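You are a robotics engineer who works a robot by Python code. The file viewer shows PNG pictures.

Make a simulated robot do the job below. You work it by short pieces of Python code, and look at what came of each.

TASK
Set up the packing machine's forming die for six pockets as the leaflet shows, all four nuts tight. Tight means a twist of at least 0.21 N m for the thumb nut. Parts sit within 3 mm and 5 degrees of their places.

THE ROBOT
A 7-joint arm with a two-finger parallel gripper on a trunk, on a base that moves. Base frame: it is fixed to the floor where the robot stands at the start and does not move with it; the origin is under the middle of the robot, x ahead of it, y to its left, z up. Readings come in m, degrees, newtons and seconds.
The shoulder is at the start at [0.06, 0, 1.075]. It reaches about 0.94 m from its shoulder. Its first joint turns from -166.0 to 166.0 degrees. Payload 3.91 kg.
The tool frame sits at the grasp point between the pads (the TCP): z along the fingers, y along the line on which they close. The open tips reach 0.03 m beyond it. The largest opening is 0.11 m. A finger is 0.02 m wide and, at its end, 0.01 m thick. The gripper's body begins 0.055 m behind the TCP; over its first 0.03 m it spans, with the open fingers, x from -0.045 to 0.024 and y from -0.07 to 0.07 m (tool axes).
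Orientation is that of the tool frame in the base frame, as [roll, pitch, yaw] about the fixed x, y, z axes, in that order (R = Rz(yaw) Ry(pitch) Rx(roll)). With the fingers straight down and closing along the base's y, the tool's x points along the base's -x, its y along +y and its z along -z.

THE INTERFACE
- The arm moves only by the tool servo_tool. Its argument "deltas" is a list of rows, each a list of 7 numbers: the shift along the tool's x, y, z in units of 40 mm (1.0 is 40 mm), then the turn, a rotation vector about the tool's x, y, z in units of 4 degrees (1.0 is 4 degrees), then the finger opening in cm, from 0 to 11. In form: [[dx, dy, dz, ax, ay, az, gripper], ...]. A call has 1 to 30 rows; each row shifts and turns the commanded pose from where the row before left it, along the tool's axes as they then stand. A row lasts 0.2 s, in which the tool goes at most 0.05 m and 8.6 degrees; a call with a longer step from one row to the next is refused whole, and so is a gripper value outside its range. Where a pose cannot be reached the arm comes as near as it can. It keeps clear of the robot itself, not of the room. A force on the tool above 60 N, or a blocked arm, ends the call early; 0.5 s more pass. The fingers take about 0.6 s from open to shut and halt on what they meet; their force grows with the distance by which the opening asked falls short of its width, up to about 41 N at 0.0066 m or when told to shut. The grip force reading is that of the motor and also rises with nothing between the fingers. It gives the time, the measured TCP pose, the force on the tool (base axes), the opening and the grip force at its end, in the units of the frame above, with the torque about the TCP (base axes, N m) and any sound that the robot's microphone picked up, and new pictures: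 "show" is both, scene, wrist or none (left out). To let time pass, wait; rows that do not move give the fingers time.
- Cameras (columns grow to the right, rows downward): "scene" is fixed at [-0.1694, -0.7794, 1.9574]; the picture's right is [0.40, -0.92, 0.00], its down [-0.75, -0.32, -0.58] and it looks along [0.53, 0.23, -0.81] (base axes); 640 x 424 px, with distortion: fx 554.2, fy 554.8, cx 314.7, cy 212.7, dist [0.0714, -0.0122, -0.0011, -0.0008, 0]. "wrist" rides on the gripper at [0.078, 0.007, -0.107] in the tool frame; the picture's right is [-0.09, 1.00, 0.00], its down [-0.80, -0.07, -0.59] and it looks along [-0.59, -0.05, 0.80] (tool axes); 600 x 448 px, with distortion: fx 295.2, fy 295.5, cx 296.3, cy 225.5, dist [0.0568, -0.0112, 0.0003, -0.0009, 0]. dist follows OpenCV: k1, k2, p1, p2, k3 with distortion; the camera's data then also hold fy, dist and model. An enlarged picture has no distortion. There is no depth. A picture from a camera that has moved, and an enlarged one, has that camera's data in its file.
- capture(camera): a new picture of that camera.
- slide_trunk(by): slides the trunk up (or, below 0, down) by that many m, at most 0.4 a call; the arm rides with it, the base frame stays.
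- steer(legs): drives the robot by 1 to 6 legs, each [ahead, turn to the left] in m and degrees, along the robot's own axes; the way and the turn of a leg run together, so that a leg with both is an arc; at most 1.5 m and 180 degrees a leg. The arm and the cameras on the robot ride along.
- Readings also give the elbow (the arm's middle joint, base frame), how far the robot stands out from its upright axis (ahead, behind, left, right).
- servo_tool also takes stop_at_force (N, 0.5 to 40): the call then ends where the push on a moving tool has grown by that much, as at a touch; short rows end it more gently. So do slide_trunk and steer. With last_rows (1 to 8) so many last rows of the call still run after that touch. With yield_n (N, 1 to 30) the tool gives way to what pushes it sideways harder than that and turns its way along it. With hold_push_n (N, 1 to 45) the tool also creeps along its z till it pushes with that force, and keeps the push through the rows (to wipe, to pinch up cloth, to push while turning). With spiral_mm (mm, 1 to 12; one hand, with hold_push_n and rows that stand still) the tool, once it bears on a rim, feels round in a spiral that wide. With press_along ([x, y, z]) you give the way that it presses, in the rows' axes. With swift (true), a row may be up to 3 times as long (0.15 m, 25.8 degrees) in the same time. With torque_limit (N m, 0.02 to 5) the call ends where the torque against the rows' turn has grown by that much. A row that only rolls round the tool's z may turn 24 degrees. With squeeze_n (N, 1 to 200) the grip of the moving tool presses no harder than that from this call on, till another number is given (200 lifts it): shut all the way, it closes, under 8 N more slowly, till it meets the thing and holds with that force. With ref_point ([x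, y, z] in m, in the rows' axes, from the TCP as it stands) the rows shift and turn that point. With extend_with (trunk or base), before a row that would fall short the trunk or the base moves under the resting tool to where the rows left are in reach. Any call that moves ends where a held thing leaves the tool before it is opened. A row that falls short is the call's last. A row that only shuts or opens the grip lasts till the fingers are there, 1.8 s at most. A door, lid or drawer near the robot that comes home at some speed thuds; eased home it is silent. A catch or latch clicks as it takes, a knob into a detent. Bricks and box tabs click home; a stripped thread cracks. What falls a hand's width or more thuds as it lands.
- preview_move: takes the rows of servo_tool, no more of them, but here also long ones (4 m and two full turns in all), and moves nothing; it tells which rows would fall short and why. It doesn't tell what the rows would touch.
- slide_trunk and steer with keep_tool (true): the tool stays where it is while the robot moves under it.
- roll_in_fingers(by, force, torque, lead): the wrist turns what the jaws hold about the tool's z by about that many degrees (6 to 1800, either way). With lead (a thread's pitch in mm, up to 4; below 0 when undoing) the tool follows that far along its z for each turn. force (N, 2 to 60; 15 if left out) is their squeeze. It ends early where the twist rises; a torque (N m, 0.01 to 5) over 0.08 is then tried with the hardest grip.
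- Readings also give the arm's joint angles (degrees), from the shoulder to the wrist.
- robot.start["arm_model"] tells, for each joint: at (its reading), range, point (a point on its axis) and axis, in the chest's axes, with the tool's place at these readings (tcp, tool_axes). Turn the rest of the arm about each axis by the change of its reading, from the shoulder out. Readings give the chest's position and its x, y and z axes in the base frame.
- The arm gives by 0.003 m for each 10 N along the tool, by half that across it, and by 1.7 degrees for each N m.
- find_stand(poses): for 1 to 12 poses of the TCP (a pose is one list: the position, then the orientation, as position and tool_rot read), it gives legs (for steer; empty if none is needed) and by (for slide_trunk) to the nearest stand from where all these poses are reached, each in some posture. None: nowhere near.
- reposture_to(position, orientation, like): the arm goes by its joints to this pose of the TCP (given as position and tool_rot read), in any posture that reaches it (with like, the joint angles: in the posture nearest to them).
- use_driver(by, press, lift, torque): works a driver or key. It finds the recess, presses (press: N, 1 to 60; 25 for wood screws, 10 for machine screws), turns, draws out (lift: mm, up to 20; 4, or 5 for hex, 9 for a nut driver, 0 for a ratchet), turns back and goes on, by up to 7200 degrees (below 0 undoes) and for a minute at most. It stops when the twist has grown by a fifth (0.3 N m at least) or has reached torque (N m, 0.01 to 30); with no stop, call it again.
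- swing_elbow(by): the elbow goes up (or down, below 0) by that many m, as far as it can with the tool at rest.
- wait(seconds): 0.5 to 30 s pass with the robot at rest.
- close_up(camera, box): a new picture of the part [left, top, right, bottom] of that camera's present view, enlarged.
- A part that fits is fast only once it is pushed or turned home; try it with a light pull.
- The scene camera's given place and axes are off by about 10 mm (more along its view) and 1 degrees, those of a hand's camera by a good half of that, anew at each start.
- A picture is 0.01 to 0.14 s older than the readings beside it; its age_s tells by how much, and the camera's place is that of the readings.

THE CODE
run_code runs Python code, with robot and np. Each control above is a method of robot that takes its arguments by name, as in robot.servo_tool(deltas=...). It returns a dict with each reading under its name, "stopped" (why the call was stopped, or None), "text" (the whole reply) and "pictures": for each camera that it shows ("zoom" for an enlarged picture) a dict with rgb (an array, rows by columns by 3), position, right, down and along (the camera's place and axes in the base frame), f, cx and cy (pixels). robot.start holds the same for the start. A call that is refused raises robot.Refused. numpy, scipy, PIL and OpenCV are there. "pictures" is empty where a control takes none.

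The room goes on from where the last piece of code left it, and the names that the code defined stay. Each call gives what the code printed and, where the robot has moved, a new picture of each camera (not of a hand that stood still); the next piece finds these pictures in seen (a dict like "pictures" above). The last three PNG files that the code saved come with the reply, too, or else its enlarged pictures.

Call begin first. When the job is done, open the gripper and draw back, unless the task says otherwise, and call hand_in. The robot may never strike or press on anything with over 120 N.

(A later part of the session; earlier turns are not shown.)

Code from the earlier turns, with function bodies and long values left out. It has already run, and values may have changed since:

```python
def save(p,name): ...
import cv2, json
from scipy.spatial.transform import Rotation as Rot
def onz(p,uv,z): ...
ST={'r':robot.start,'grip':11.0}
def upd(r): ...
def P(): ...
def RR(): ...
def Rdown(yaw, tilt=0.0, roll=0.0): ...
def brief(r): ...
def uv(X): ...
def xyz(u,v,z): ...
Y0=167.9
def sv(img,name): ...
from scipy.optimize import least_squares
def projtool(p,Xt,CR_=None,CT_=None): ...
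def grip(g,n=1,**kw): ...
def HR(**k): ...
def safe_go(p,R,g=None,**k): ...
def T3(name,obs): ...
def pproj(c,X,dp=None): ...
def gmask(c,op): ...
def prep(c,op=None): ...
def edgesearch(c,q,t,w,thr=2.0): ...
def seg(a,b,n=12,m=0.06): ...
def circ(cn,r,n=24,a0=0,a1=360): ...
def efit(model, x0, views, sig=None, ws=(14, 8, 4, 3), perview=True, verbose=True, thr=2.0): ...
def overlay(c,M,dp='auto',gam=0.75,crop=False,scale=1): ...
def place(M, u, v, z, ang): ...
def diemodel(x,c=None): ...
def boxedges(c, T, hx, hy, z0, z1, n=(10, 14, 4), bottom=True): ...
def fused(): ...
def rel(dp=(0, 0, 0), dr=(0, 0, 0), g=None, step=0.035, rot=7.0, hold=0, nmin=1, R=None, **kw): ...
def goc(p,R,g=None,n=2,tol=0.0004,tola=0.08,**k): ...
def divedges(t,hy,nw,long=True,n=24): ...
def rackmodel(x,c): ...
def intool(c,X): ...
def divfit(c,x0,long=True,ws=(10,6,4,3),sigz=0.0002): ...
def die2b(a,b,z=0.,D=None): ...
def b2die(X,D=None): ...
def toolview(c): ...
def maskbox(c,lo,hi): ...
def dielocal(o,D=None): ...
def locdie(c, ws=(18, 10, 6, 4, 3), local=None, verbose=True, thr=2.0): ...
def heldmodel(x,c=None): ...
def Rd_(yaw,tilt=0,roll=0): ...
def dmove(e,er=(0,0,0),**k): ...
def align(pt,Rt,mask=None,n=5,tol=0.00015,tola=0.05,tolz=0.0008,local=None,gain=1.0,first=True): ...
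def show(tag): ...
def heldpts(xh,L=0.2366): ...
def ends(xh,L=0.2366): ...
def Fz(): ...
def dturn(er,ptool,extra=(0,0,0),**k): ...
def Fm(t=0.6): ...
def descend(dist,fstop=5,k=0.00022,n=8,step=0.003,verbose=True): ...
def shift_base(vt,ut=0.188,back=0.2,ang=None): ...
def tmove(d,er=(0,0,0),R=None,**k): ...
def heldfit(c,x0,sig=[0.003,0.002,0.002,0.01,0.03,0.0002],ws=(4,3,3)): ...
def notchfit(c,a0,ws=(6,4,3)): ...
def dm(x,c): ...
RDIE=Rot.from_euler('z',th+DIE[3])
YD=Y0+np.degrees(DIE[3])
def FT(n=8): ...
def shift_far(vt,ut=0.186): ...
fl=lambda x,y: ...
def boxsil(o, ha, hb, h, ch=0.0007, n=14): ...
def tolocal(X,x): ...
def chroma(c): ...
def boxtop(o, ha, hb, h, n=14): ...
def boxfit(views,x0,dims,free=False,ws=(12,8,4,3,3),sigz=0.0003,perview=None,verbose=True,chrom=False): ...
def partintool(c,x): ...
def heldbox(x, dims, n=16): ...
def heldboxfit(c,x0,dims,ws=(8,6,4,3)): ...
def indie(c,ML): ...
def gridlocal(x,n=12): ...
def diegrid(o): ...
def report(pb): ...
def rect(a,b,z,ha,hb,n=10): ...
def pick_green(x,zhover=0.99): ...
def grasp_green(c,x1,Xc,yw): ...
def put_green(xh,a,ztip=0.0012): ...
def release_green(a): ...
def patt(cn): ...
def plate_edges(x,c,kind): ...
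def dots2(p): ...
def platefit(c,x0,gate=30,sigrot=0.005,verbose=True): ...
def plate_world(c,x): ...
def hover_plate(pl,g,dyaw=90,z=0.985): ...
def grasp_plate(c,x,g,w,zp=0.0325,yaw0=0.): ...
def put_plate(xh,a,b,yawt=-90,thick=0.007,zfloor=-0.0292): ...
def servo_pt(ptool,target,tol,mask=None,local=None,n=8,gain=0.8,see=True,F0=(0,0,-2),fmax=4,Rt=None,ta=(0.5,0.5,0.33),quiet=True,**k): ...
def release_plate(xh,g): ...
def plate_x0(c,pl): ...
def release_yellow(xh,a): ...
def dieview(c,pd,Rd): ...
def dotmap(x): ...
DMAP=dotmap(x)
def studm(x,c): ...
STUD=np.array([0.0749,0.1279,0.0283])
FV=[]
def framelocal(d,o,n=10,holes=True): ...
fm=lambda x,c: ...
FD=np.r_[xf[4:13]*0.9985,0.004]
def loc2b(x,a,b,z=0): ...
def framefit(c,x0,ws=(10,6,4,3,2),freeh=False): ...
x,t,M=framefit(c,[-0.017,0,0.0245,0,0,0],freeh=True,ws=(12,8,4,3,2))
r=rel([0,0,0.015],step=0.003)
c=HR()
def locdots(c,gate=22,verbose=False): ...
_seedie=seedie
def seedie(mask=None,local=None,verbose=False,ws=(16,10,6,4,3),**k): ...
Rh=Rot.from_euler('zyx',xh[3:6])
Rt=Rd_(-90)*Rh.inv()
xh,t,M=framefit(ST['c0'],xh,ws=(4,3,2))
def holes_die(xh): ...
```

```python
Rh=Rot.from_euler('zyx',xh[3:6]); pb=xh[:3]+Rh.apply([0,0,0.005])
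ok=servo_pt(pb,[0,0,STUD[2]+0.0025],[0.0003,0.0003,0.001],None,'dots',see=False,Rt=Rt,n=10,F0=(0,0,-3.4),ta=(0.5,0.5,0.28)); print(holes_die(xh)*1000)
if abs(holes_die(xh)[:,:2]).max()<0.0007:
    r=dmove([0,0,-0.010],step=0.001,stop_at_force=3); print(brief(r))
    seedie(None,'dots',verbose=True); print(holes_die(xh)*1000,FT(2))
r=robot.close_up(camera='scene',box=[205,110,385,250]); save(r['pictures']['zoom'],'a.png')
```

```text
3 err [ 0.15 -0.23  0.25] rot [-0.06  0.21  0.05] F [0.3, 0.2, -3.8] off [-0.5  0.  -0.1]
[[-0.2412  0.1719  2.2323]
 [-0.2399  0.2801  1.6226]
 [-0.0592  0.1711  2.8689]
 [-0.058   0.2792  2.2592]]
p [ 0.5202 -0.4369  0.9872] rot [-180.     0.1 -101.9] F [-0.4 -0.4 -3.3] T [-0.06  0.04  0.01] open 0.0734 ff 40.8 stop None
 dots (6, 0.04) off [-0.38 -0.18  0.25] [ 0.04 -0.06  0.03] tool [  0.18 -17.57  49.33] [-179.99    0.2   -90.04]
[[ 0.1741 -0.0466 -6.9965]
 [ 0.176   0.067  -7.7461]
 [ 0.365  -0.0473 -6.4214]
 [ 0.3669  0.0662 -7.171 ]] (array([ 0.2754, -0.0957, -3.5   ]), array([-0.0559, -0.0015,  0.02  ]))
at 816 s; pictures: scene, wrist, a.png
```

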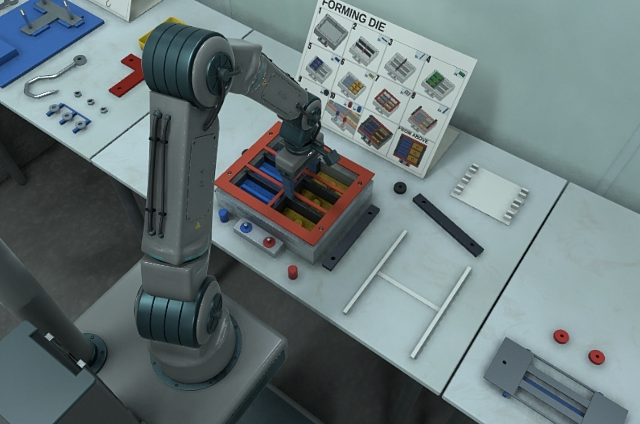

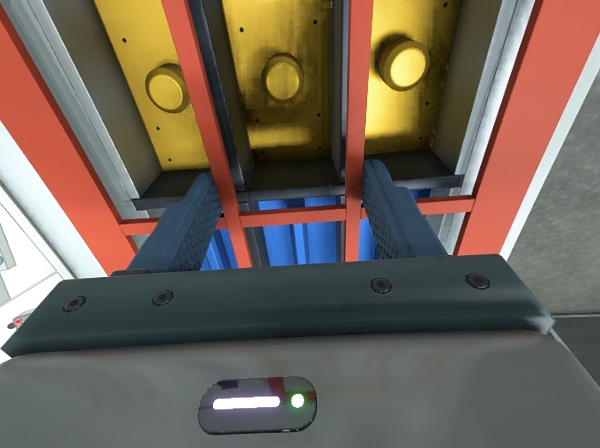

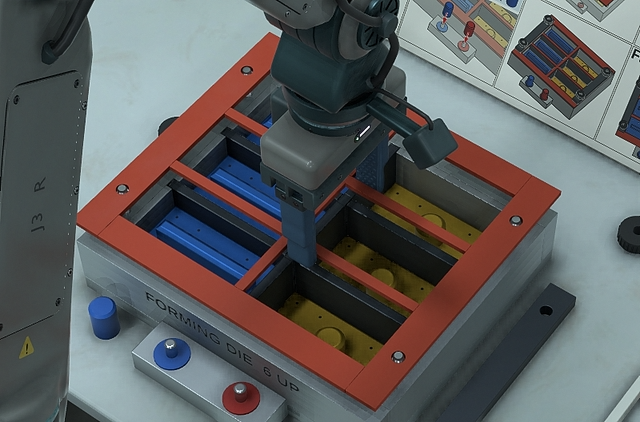

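```python
print(descend(0.024,fstop=4,step=0.002))
seedie(None,'dots',verbose=True); print((holes_die(xh)+[0,0,STUD[2]])*1000,FT(2))
r=robot.close_up(camera='scene',box=[205,110,385,250]); save(r['pictures']['zoom'],'a.png')
```

```text
sunk 0.0 F [ 0.4 -0.4 -3.6] T [-0.06, 0.02, -0.03]
 sunk 19.2 F [-0.5  0.  -2.8] T [-0.07, -0.02, 0.0]
 sunk 19.2 F [-0.1  0.  -1.8] T [-0.08, -0.02, 0.0]
('blocked', np.float64(0.019199999999999995))
 dots (10, 0.06) off [-1.03 -0.16  0.11] [-0.    0.07 -0.01] tool [ -0.04 -17.31  30.75] [-179.95    0.23  -89.98]
[[0.0794 0.2996 2.7216]
 [0.0819 0.2749 1.8466]
 [0.0328 0.2985 3.4593]
 [0.0354 0.2738 2.5843]] (array([ 0.3587,  0.4835, -2.25  ]), array([-0.03  , -0.0522,  0.035 ]))
at 823 s; pictures: scene, wrist, a.png
```

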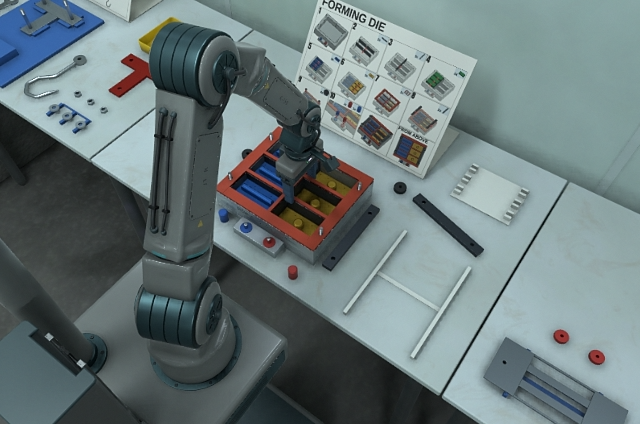

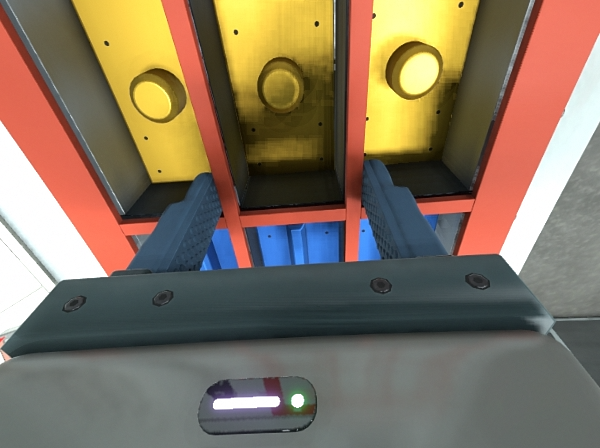

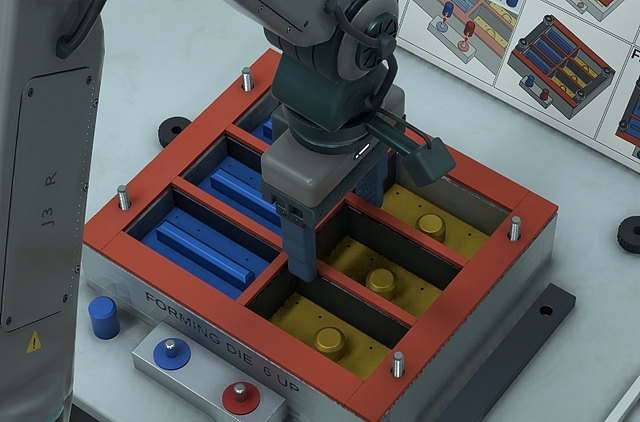

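```python
r=grip(8.2,3); print([l for l in r['text'].split('\n') if 'sound' in l.lower()])
r=rel([0,0,0.02],step=0.005); r=rel([0,0,0.09],step=0.03)
safe_go(die2b(0,-0.03,0.15),Rdown(YD+90,10),g=11)
seedie(None,'dots',verbose=True); v=ST['v']; prep(ST['c']); v=dieview(ST['c'],ST['pd'],ST['Rd'])
def fm2(x,c):
    ML=framelocal(FD,c['position']-[0,0,0.005]); R=Rot.from_rotvec(x[3:6]); return np.c_[R.apply(ML[:,:3])+x[:3],R.apply(ML[:,3:])]
xfr=efit(fm2,[0,0,0.005,0,0,0],[v],ws=(6,4,3,2),perview=False,thr=1.2); print(xfr[:3]*1000,np.degrees(xfr[3:]))
sv(overlay(v,fm2(xfr,v)),'a.png')
```

```text
[]
 dots (36, 0.05) off [-0.14  0.99  0.56] [-0.07  0.02  0.01] tool [ -0.91 -29.45 148.69] [-179.89   -9.85  -90.05]
fit [(248, 404, 0.19, 0.97)]
[-0.0818  0.1609  4.6707] [0.0464 0.0295 0.0245]
at 829 s; pictures: scene, wrist, a.png
```

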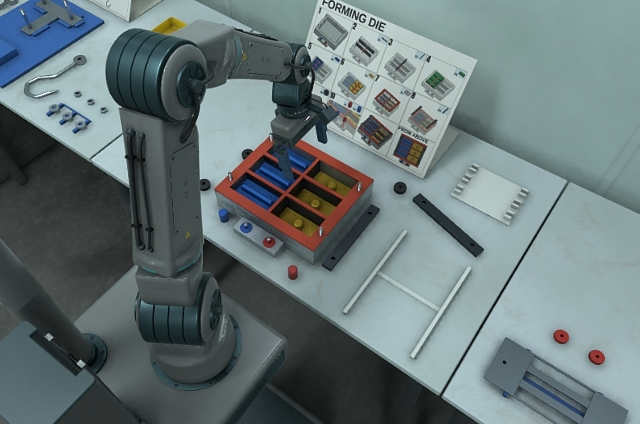

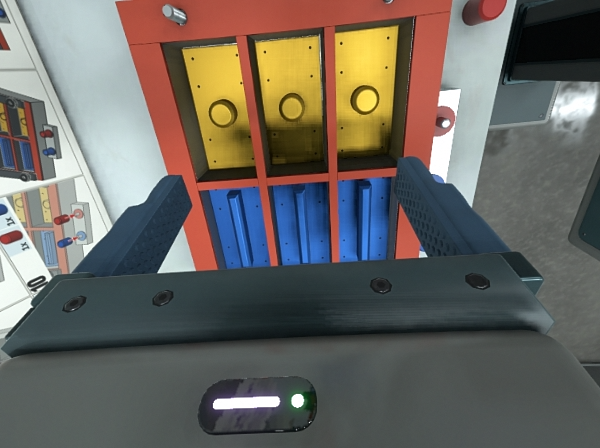

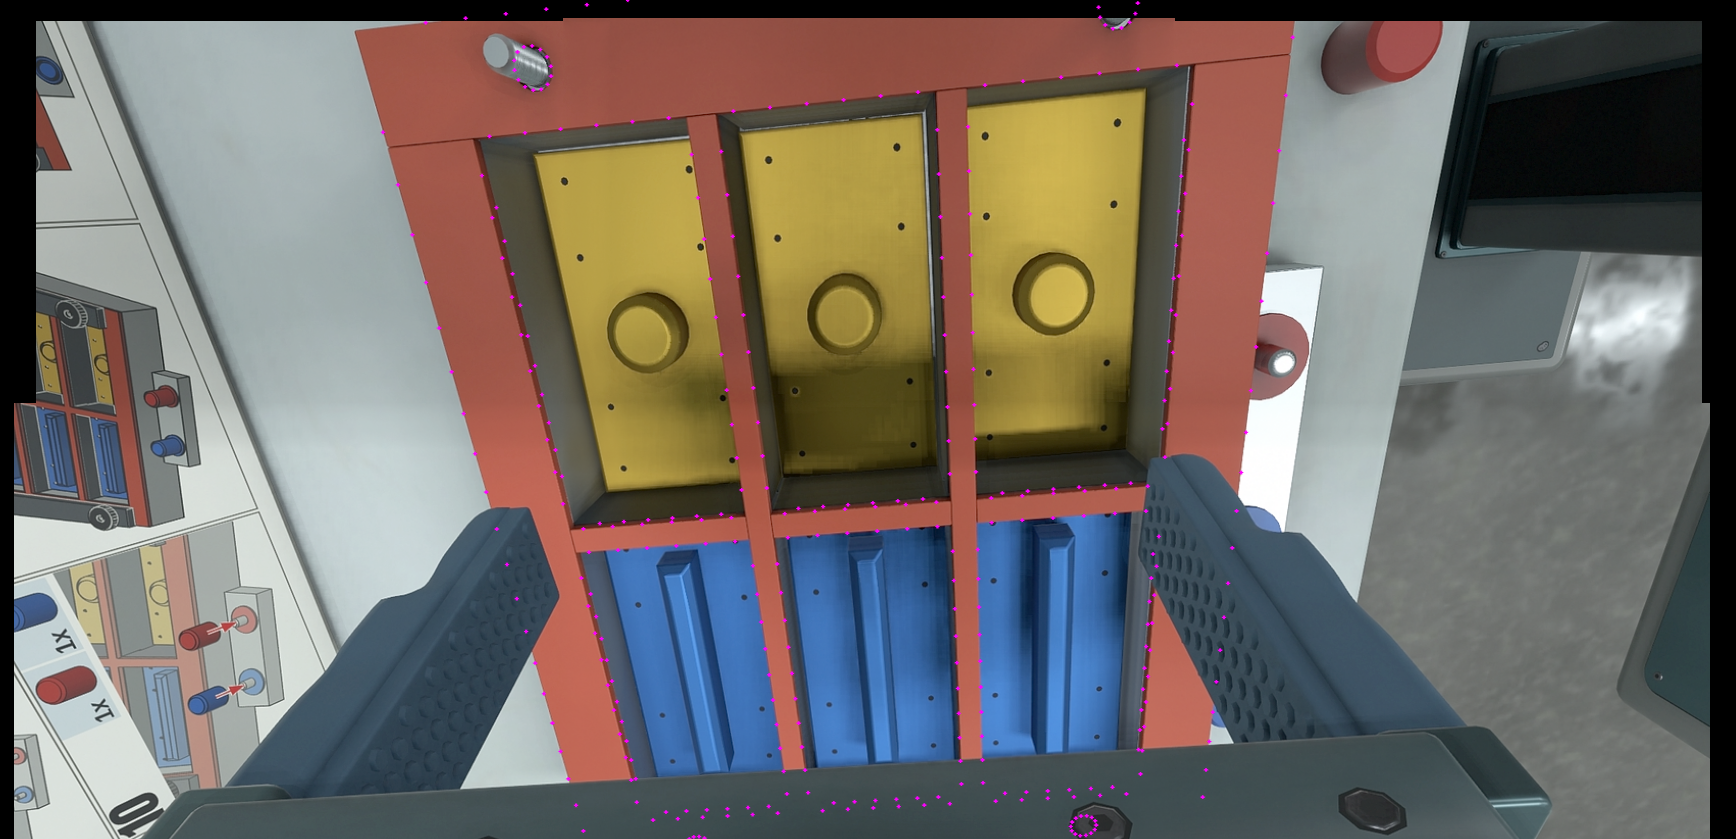

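```python
BRV=[]
safe_go(xyz(0.60,-0.46,1.06),Rdown(Y0,10),g=7); BRV.append(HR())
safe_go(xyz(0.58,-0.50,1.03),Rdown(Y0,0),g=7); BRV.append(HR())
safe_go(xyz(0.72,-0.66,1.06),Rdown(Y0+70,5),g=7); BRV.append(HR())
for c in BRV: c['op']=0.07
for n,c in zip('abc',BRV): sv((255*(c['rgb']/255.)**0.7).astype(np.uint8)[:,300:1400],n+'.png')
```

```text
at 837 s; pictures: scene, wrist, a.png, b.png, c.png
```

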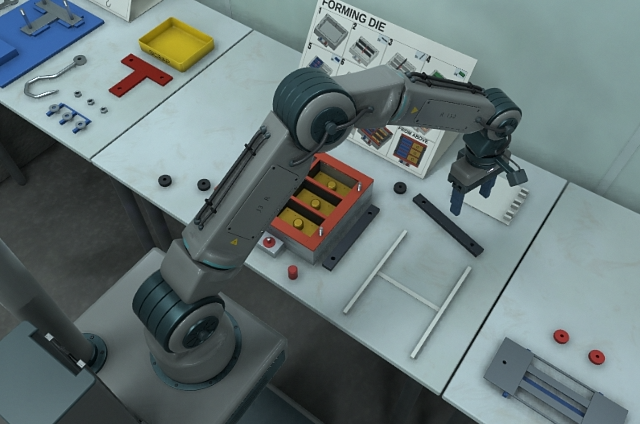

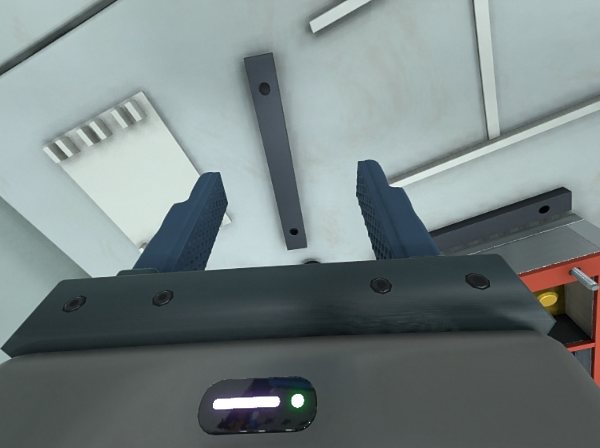

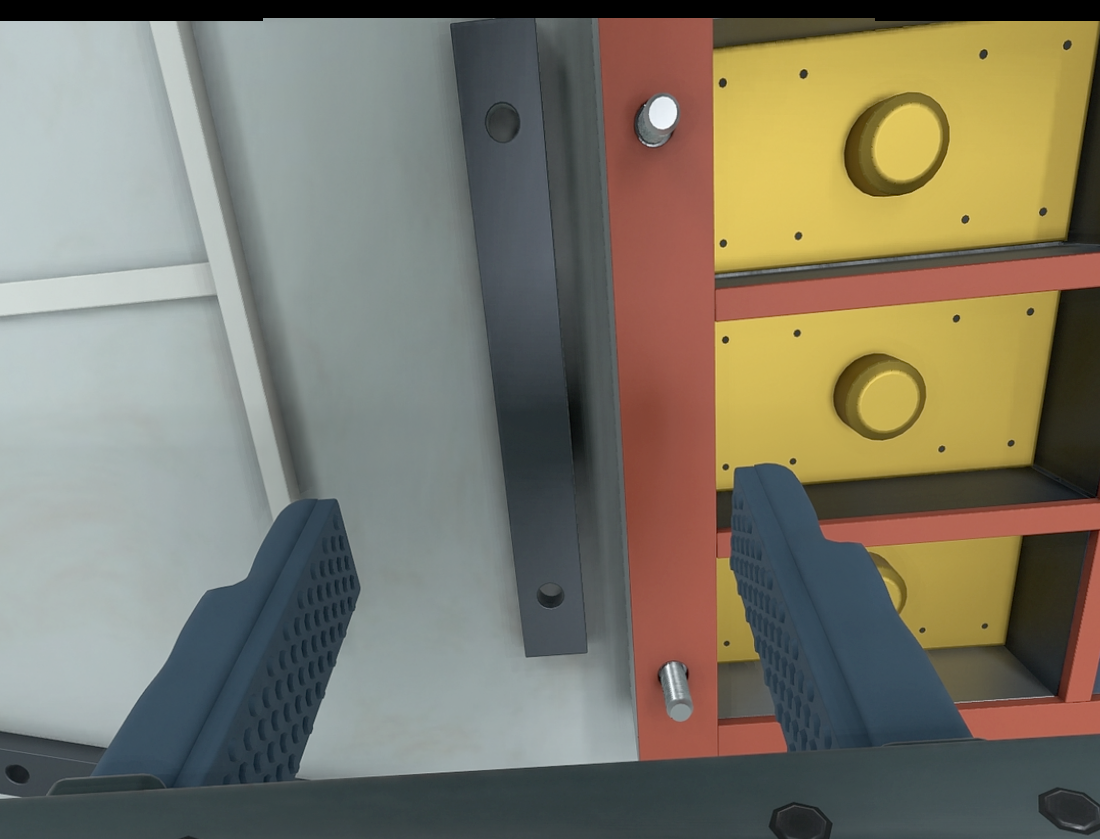

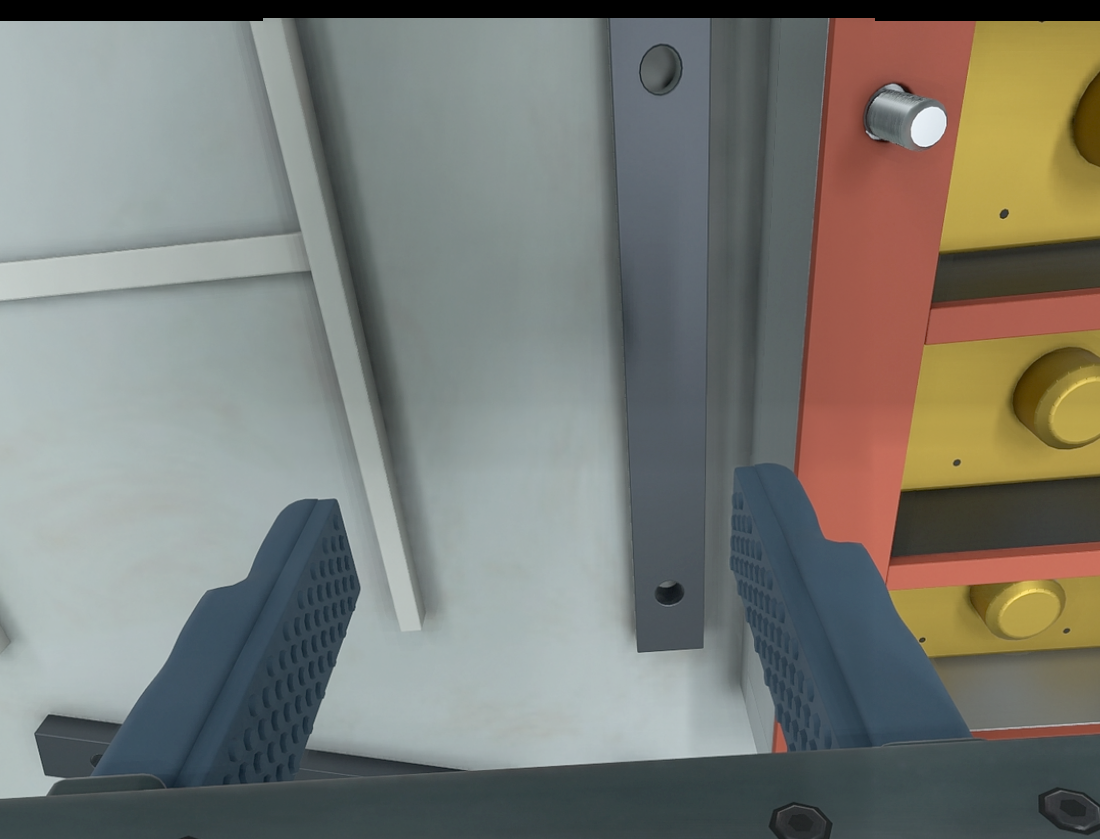

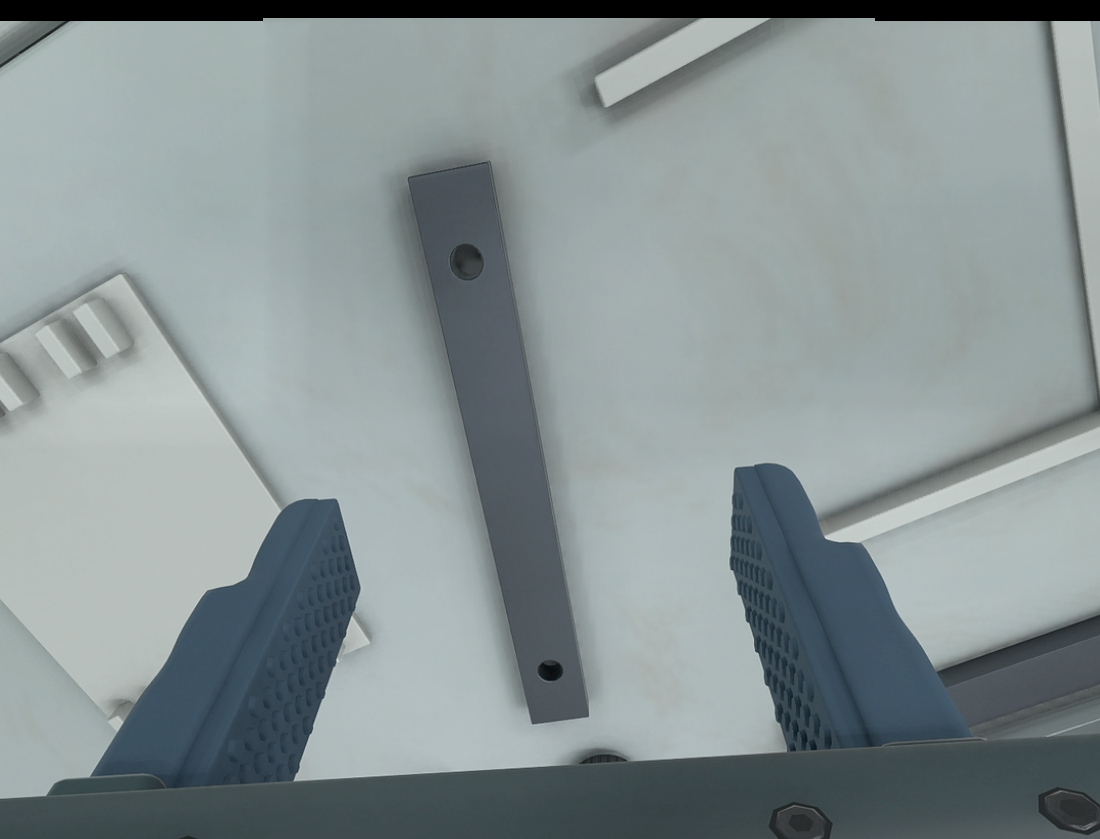

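```python
A,B,C=BRV
h1=T3('h1',[(A,(802,122)),(B,(961,69)),(FV[0],(1349,307))]); h2=T3('h2',[(A,(850,595)),(B,(969,592))])
H=uv(onz(A,[[802,122],[850,595]],0.892)); print(H*1000,np.linalg.norm(H[0]-H[1]))
H2=uv(onz(C,[[766,261],[850,670]],0.892)); print(H2*1000,np.linalg.norm(H2[0]-H2[1]))
def barlocal(d,o,n=16):
    # long axis = local b
    ha,hb,h,hp,hr=d; L=[]
    for s in(-1,1):
        L.append(seg((s*ha,-hb,0),(s*ha,hb,0),2*n,0.03)); L.append(seg((-ha,s*hb,0),(ha,s*hb,0),n//2,0.12)); L.append(circ((0,s*hp,0),hr,20))
        if s*o[0]-ha>0.15*o[2]: L.append(seg((s*ha,-hb,-h),(s*ha,hb,-h),n,0.05))
        if s*o[1]-hb>0.15*o[2]: L.append(seg((-ha,s*hb,-h),(ha,s*hb,-h),n//2,0.12))
    return np.vstack(L)
def barpose(H): d=H[1]-H[0]; m=H.mean(0); return [m[0],m[1],m[2],np.arctan2(-d[0],d[1])]
x0=barpose(H); vs=[A,B,FV[0]]; os_={id(c):tolocal(c['position'],x0) for c in vs}
bm=lambda x,c:place(barlocal(x[4:],os_[id(c)]),*x[:4])
xb1=efit(bm,np.r_[x0,0.011,0.097,0.012,0.075,0.0048],vs,sig=[0.01]*4+[0.003,0.005,0.003,0.00005,0.001],ws=(14,10,6,4,3,2),thr=1.2); print(xb1*1000)
sv(overlay(A,bm(xb1,A),crop=True),'a.png'); sv(overlay(FV[0],bm(xb1,FV[0]),crop=True,scale=2),'b.png')
for b in(-0.09,0,0.09): print('bar centre in die frame',b2die(loc2b(xb1,0,b))*1000)
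```

```text
h1 [ 515.3835 -468.9278  889.1003] [0.6, 0.5, 1.0]
h2 [ 666.8133 -468.2872  888.3919] [0.1, 0.1]
[[ 516.2367 -468.6731  892.    ]
 [ 665.22   -467.9488  892.    ]] 0.148984991149777
[[ 727.852  -698.4489  892.    ]
 [ 766.3933 -554.275   892.    ]] 0.14923650254801873
fit [(112, 120, 0.21, 0.91), (108, 120, 0.34, 0.82), (74, 136, 0.17, 0.97)]
[  590.5542  -468.8532   889.7983 -1566.3638    11.7722   100.1288    11.8546    74.9986     5.1771]
bar centre in die frame [ -98.6733 -167.6566  -48.2017]
bar centre in die frame [  -8.6734 -167.7391  -48.2017]
bar centre in die frame [  81.3266 -167.8217  -48.2017]
at 837 s; pictures: a.png, b.png
```

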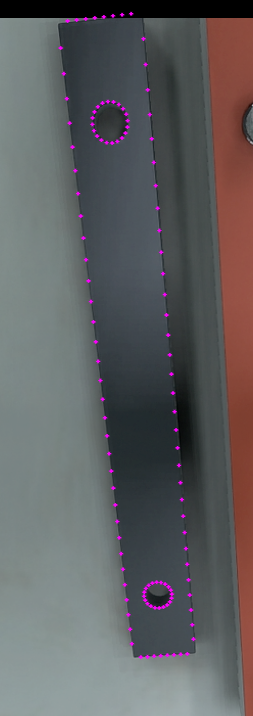

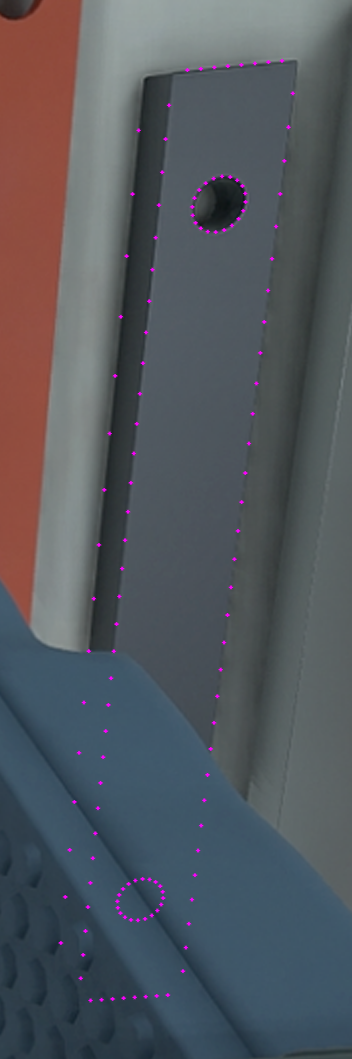

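```python
c=C; res=0.0001
ys=np.arange(0.028,0.075,res); zs=np.arange(0.035,-0.06,-res); ZZ,YY=np.meshgrid(zs,ys,indexing='ij')
out=[]
for s in(-1,1):
    q=projtool(c,np.c_[np.full(ZZ.size,0.009),s*YY.ravel(),ZZ.ravel()]).reshape(*ZZ.shape,2).astype(np.float32)
    im=cv2.remap(c['rgb'],q[...,0],q[...,1],cv2.INTER_CUBIC)
    for d in(0,0.01,0.015,0.02): x_=int((0.035+d-0.028)/res); cv2.line(im,(x_,0),(x_,len(zs)),(255,0,0),1)
    for z_ in(0.03,0,-0.03): y_=int((0.035-z_)/res); cv2.line(im,(0,y_),(len(ys),y_),(255,0,0),1)
    out.append(im)
sv(np.hstack(out),'a.png')
z=robot.close_up(camera='scene',box=[430,130,536,220])['pictures']['zoom']; save(z,'b.png')
```

```text
at 837 s; pictures: a.png, b.png
```

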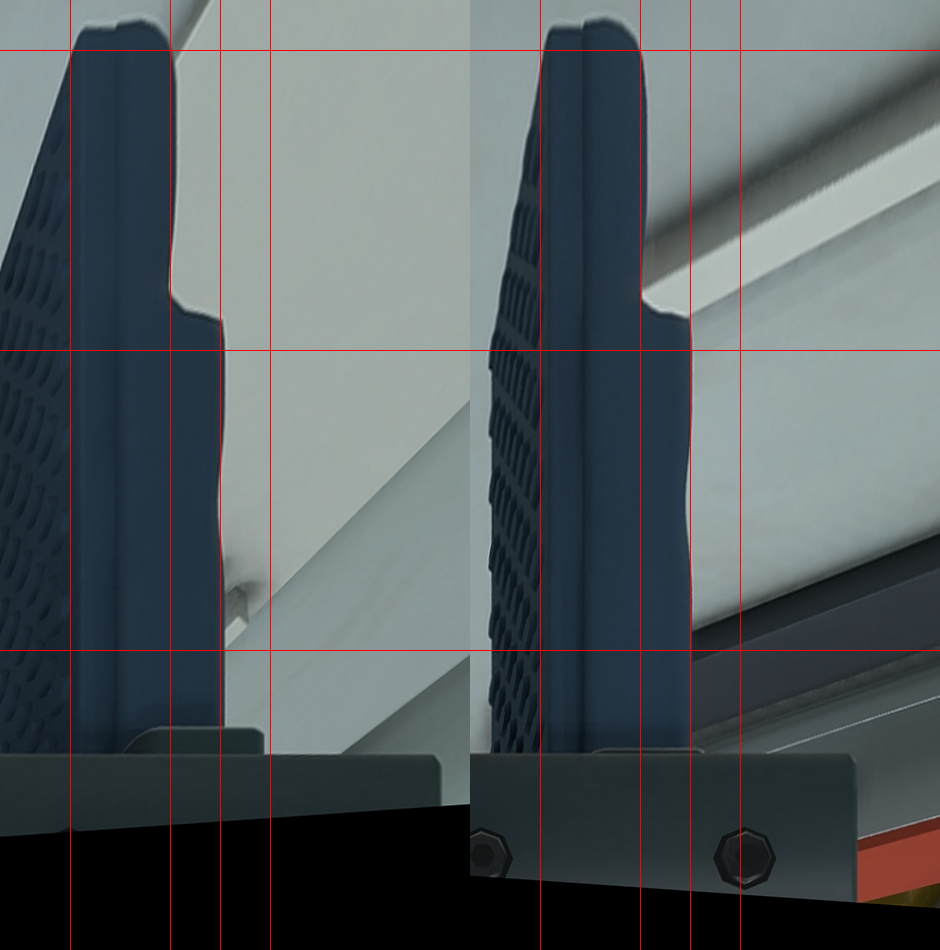

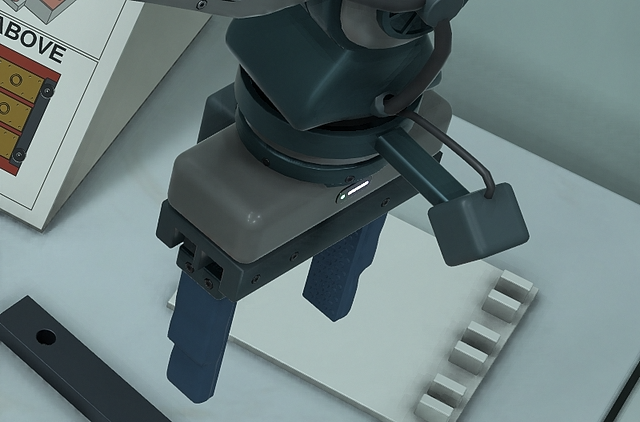

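```python
BD=np.array([0.0118,0.1001,0.0098,0.075,0.005])
safe_go(xyz(0.64,-0.52,1.04),Rdown(Y0+10),g=0.2)
safe_go(xyz(xb1[0],xb1[1]-0.001,0.99),Rdown(YD))
safe_go(xyz(xb1[0],xb1[1]-0.001,0.928),Rdown(YD),step=0.012); print(b2die(P())*1000)
r=rel([0,0,-0.012],step=0.001,stop_at_force=3); print(brief(r),b2die(P())*1000)
if r['stopped']:
    r=rel(RDIE.apply([0,-0.022,0]),step=0.002,hold_push_n=6); print(r['text'])
    r=rel([0,0,0.03],step=0.01); r=rel([0,0,0.05],step=0.02,g=4)
c=HR(); c['op']=0.04; sv((255*(c['rgb']/255.)**0.7).astype(np.uint8)[:,300:1400],'a.png')
```

```text
[  -7.5687 -168.3995  -10.    ]
p [ 0.4782 -0.5825  0.9212] rot [180.   -0.1 168.4] F [ 0.4  0.1 -0.5] T [0.   0.01 0.03] open 0.0001 ff 31.5 stop stopped in row 8: the force on the tool changed by as much as was asked; the commanded pose now lies on the row's line, as far along as the tool got [  -9.5512 -168.2004  -16.8   ]
t: 847.0
position: [0.4747, -0.6032, 0.9209]
tool_rot: [179.9, -0.1, 168.3]
contact_force: [0.4, 1.7, 6.3]
torque: [0.05, 0.03, -0.02]
opening: 0.0001
finger_force: 31.5
joint angles: [-9.1, 36.1, -27.0, 121.6, 33.1, 29.6, -43.0]
elbow: [0.3405, -0.4546, 1.416]
joints allow a turn about the tool's z of: [250.0, -220.0]
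trunk travel left (down, up): [-0.573, 0.037]
robot x, y, heading: [0.0349, -0.4138, -11.9]
stands out: [0.531, 0.258, 0.258, 0.258]
chest position: [0.0321, -0.4116, 1.1275]
chest axes: [[0.9787, -0.2051, 0.0002], [0.2051, 0.9787, -0.0003], [-0.0002, 0.0003, 1.0]]
at 850 s; pictures: scene, wrist, a.png
```

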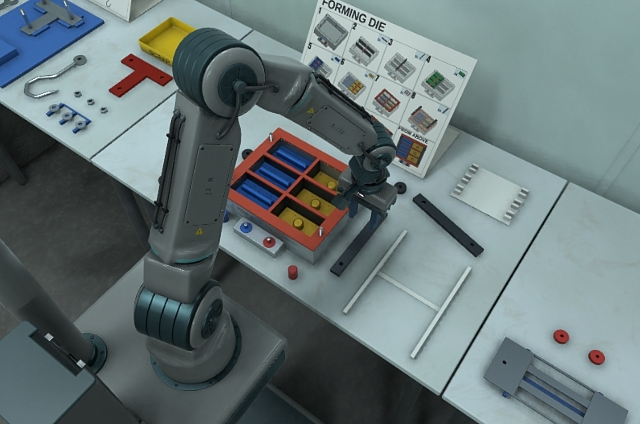

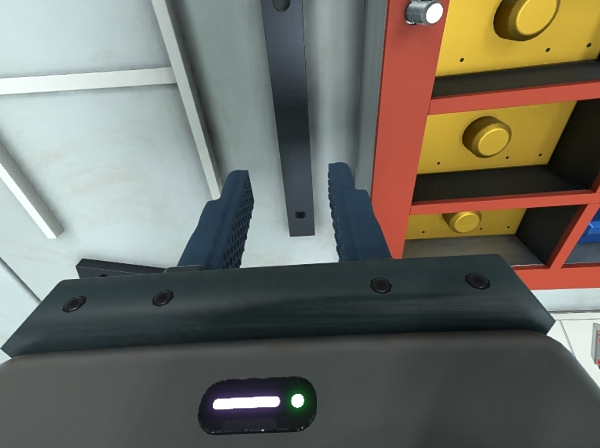

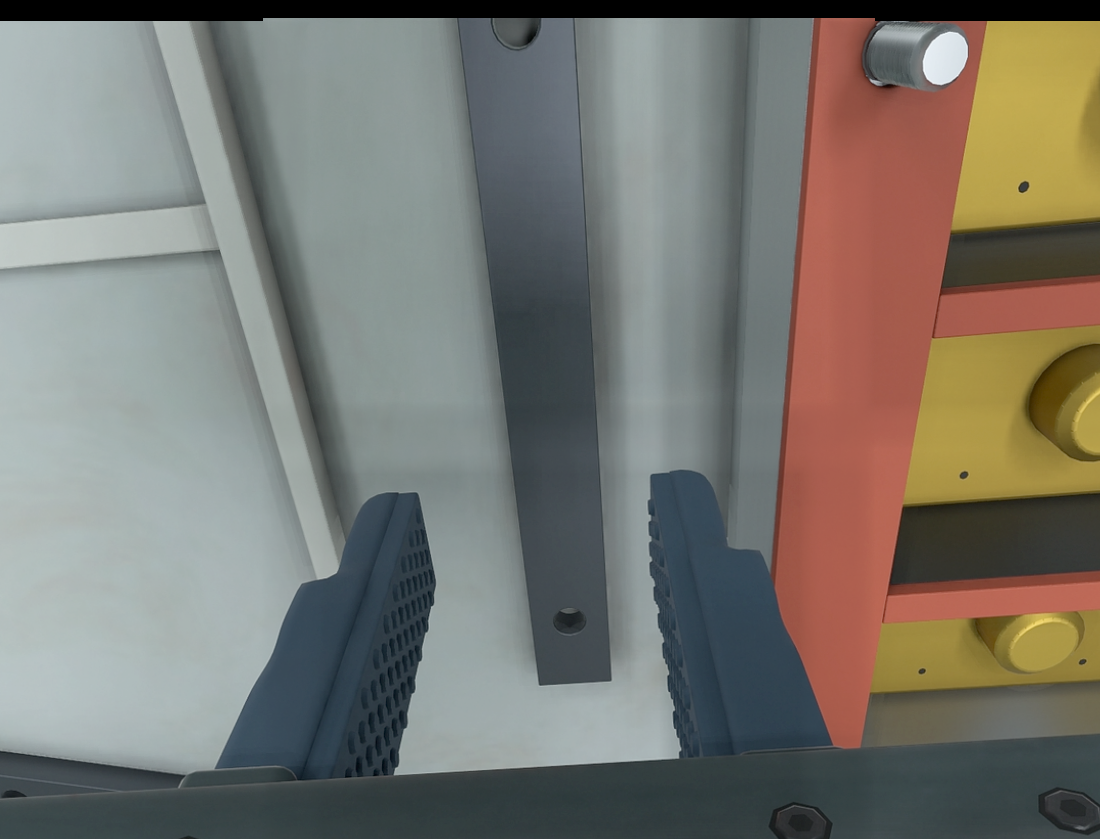

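```python
import inspect
print(P(),uv(P()),BD,xb1,H2)
r=robot.capture(camera='scene'); sv(r['pictures']['scene']['rgb'],'s.png')
r=robot.capture(camera='wrist'); sv(r['pictures']['wrist']['rgb'],'w.png')
```

```text
[ 0.4756 -0.6032  0.999 ] [[ 0.5915 -0.4901  0.999 ]] [0.0118 0.1001 0.0098 0.075  0.005 ] [ 0.5906 -0.4689  0.8898 -1.5664  0.0118  0.1001  0.0119  0.075   0.0052] [[ 0.7279 -0.6984  0.892 ]
 [ 0.7664 -0.5543  0.892 ]]
at 850 s; pictures: s.png, w.png
```

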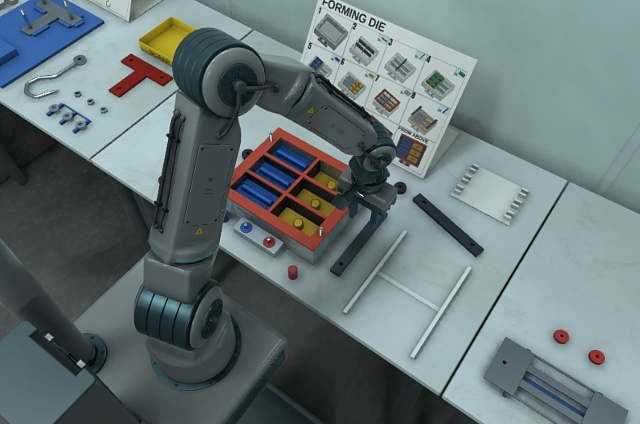

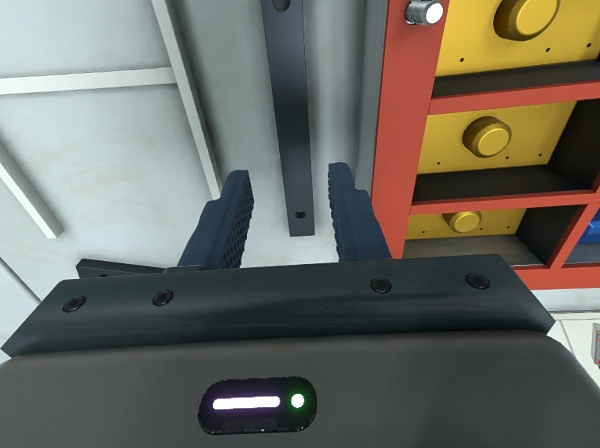

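```python
c=HR(); c['op']=ST['r']['opening']
def bm(x,c):
    o=tolocal(c['position'],x); return place(barlocal(BD,o),*x[:4])
x0=[0.590,-0.490,0.8898,-1.5664]
x=efit(bm,x0,[c],sig=[0.01,0.01,0.0005,0.1],ws=(20,12,6,4,3),perview=False)
print(x,np.degrees(x[3])); xb=x.copy()
sv(overlay(c,bm(x,c),gam=0.6),'o.png'); print(partintool(c,x), c['rgb'].shape,c['f'])
```

```text
fit [(93, 120, 0.47, 0.89)]
[ 0.5895 -0.4909  0.8904 -1.5654] -89.69321703901582
(array([0.0013, 0.0007, 0.1085]), np.float64(0.17343517252480223)) (839, 1736, 3) 854.4000000000001
at 850 s; pictures: scene, wrist, o.png
```

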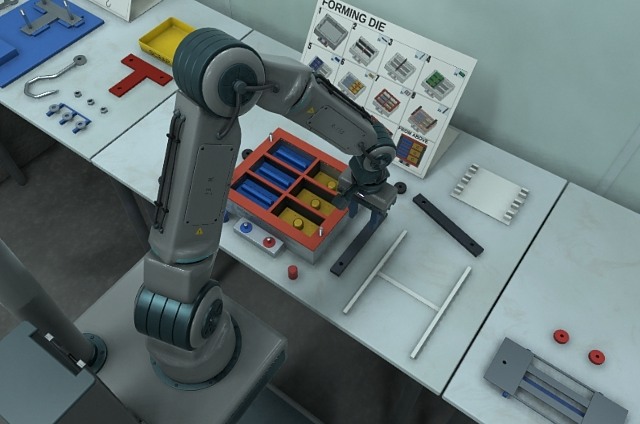

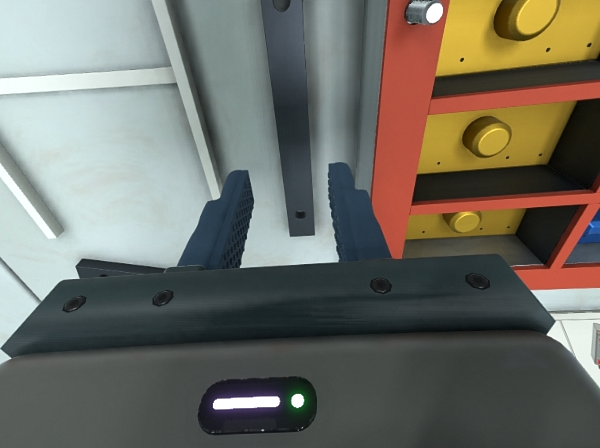

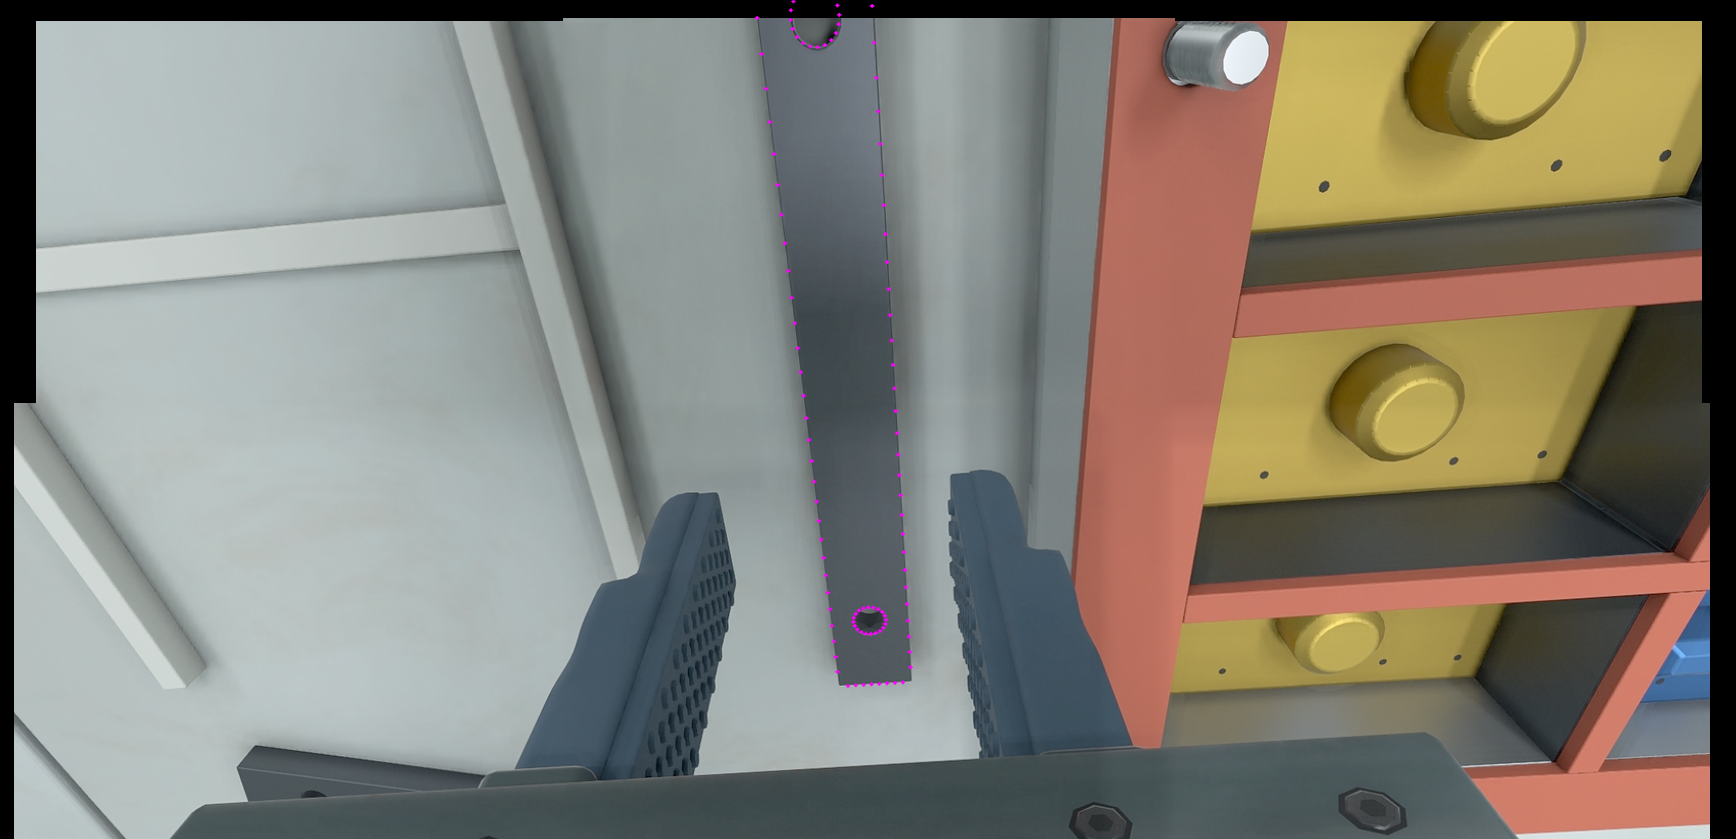

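```python
r=tmove([0.0013+0.015,0.0007,0.062],[0,0,0.17],R=c['R'],step=0.02); print(brief(r))
c=HR(); c['op']=ST['r']['opening']
x=efit(bm,xb,[c],sig=[0.01,0.01,0.0005,0.1],ws=(20,12,6,4,3),perview=False)
print(x,np.degrees(x[3])); xb=x.copy()
sv(overlay(c,bm(x,c),gam=0.6),'o.png'); print(partintool(c,x), uv(c['P']), c['R'].as_euler('xyz',degrees=True))
```

```text
p [ 0.4593 -0.5998  0.9377] rot [180.   -0.1 168.4] F [0.2 0.2 0.3] T [ 0.02 -0.01  0.  ] open 0.0401 ff 0.1 stop None
fit [(68, 120, 0.16, 0.91)]
[ 0.5896 -0.4897  0.8924 -1.566 ] -89.72660630008544
(array([-0.0149,  0.0011,  0.046 ]), np.float64(0.23391958844230515)) [[ 0.5747 -0.491   0.9384]] [-179.977    -0.0303  168.4073]
at 852 s; pictures: scene, wrist, o.png
```

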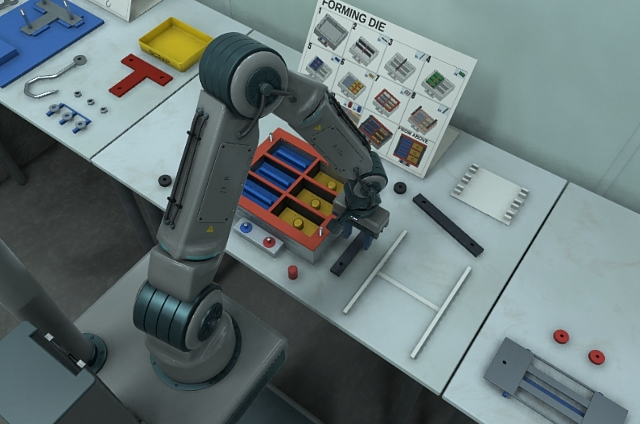

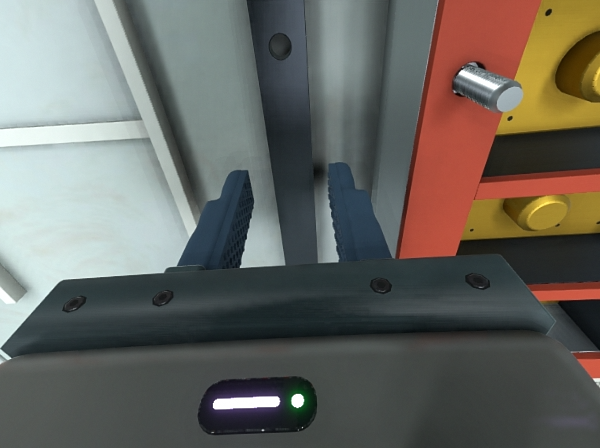

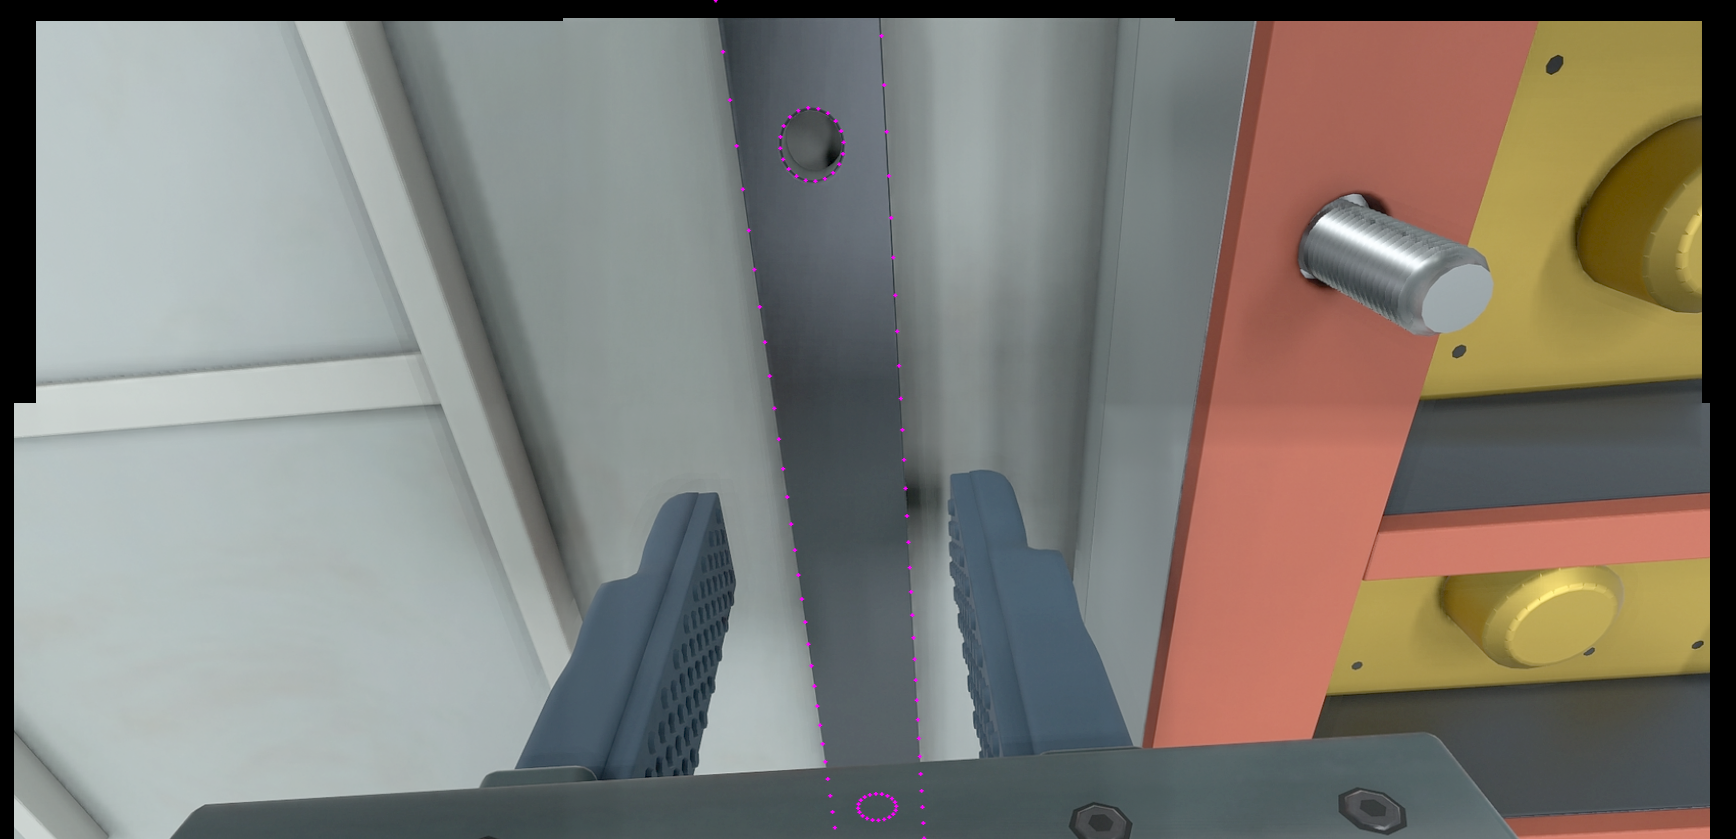

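```python
pd,Rd=None,None
S=die2b(-0.075,-0.128,0.0283)
def studm(x,c):
    C=np.array(x[:3]); o=np.array(c['position']); d=(o-C)[:2]; d/=np.linalg.norm(d); n=np.array([-d[1],d[0],0])
    L=[circ(C,x[3],20)]
    for s in(-1,1): L.append(seg(C+s*n*x[4]+[0,0,-0.004],C+s*n*x[4]+[0,0,-0.020],12))
    return np.vstack(L)
S2=onz(c,[[1456,298]],S[2])[0]; print(uv(S),uv(S2))
xs=efit(studm,[*S2,0.0037,0.0047],[c],sig=[0.003,0.003,0.00001,0.002,0.002],ws=(8,5,3),perview=False); print(xs)
sv(overlay(c,studm(xs,c),crop=True,scale=3),'o.png')
r=tmove([0,0.0011,0.015],[0,0,0.23],R=c['R'],step=0.01); print(brief(r))
r=rel([0,0,-0.016],step=0.002,stop_at_force=3); print(brief(r))
```

```text
[[ 0.524  -0.4295  0.9663]] [[ 0.5236 -0.429   0.9663]]
fit [(44, 44, 0.11, 1.0)]
[ 0.4221 -0.5291  0.9663  0.003   0.004 ]
p [ 0.4594 -0.5997  0.9226] rot [179.9   0.  167.8] F [-0.1 -0.1  0.3] T [ 0.01 -0.02  0.  ] open 0.0401 ff 0.0 stop None
p [ 0.4585 -0.5999  0.9093] rot [180.    0.  167.8] F [-0.1  0.3  0.9] T [ 0.    0.04 -0.02] open 0.0401 ff 0.0 stop stopped in row 8: the force on the tool changed by as much as was asked; the commanded pose now lies on the row's line, as far along as the tool got
at 856 s; pictures: scene, wrist, o.png
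```

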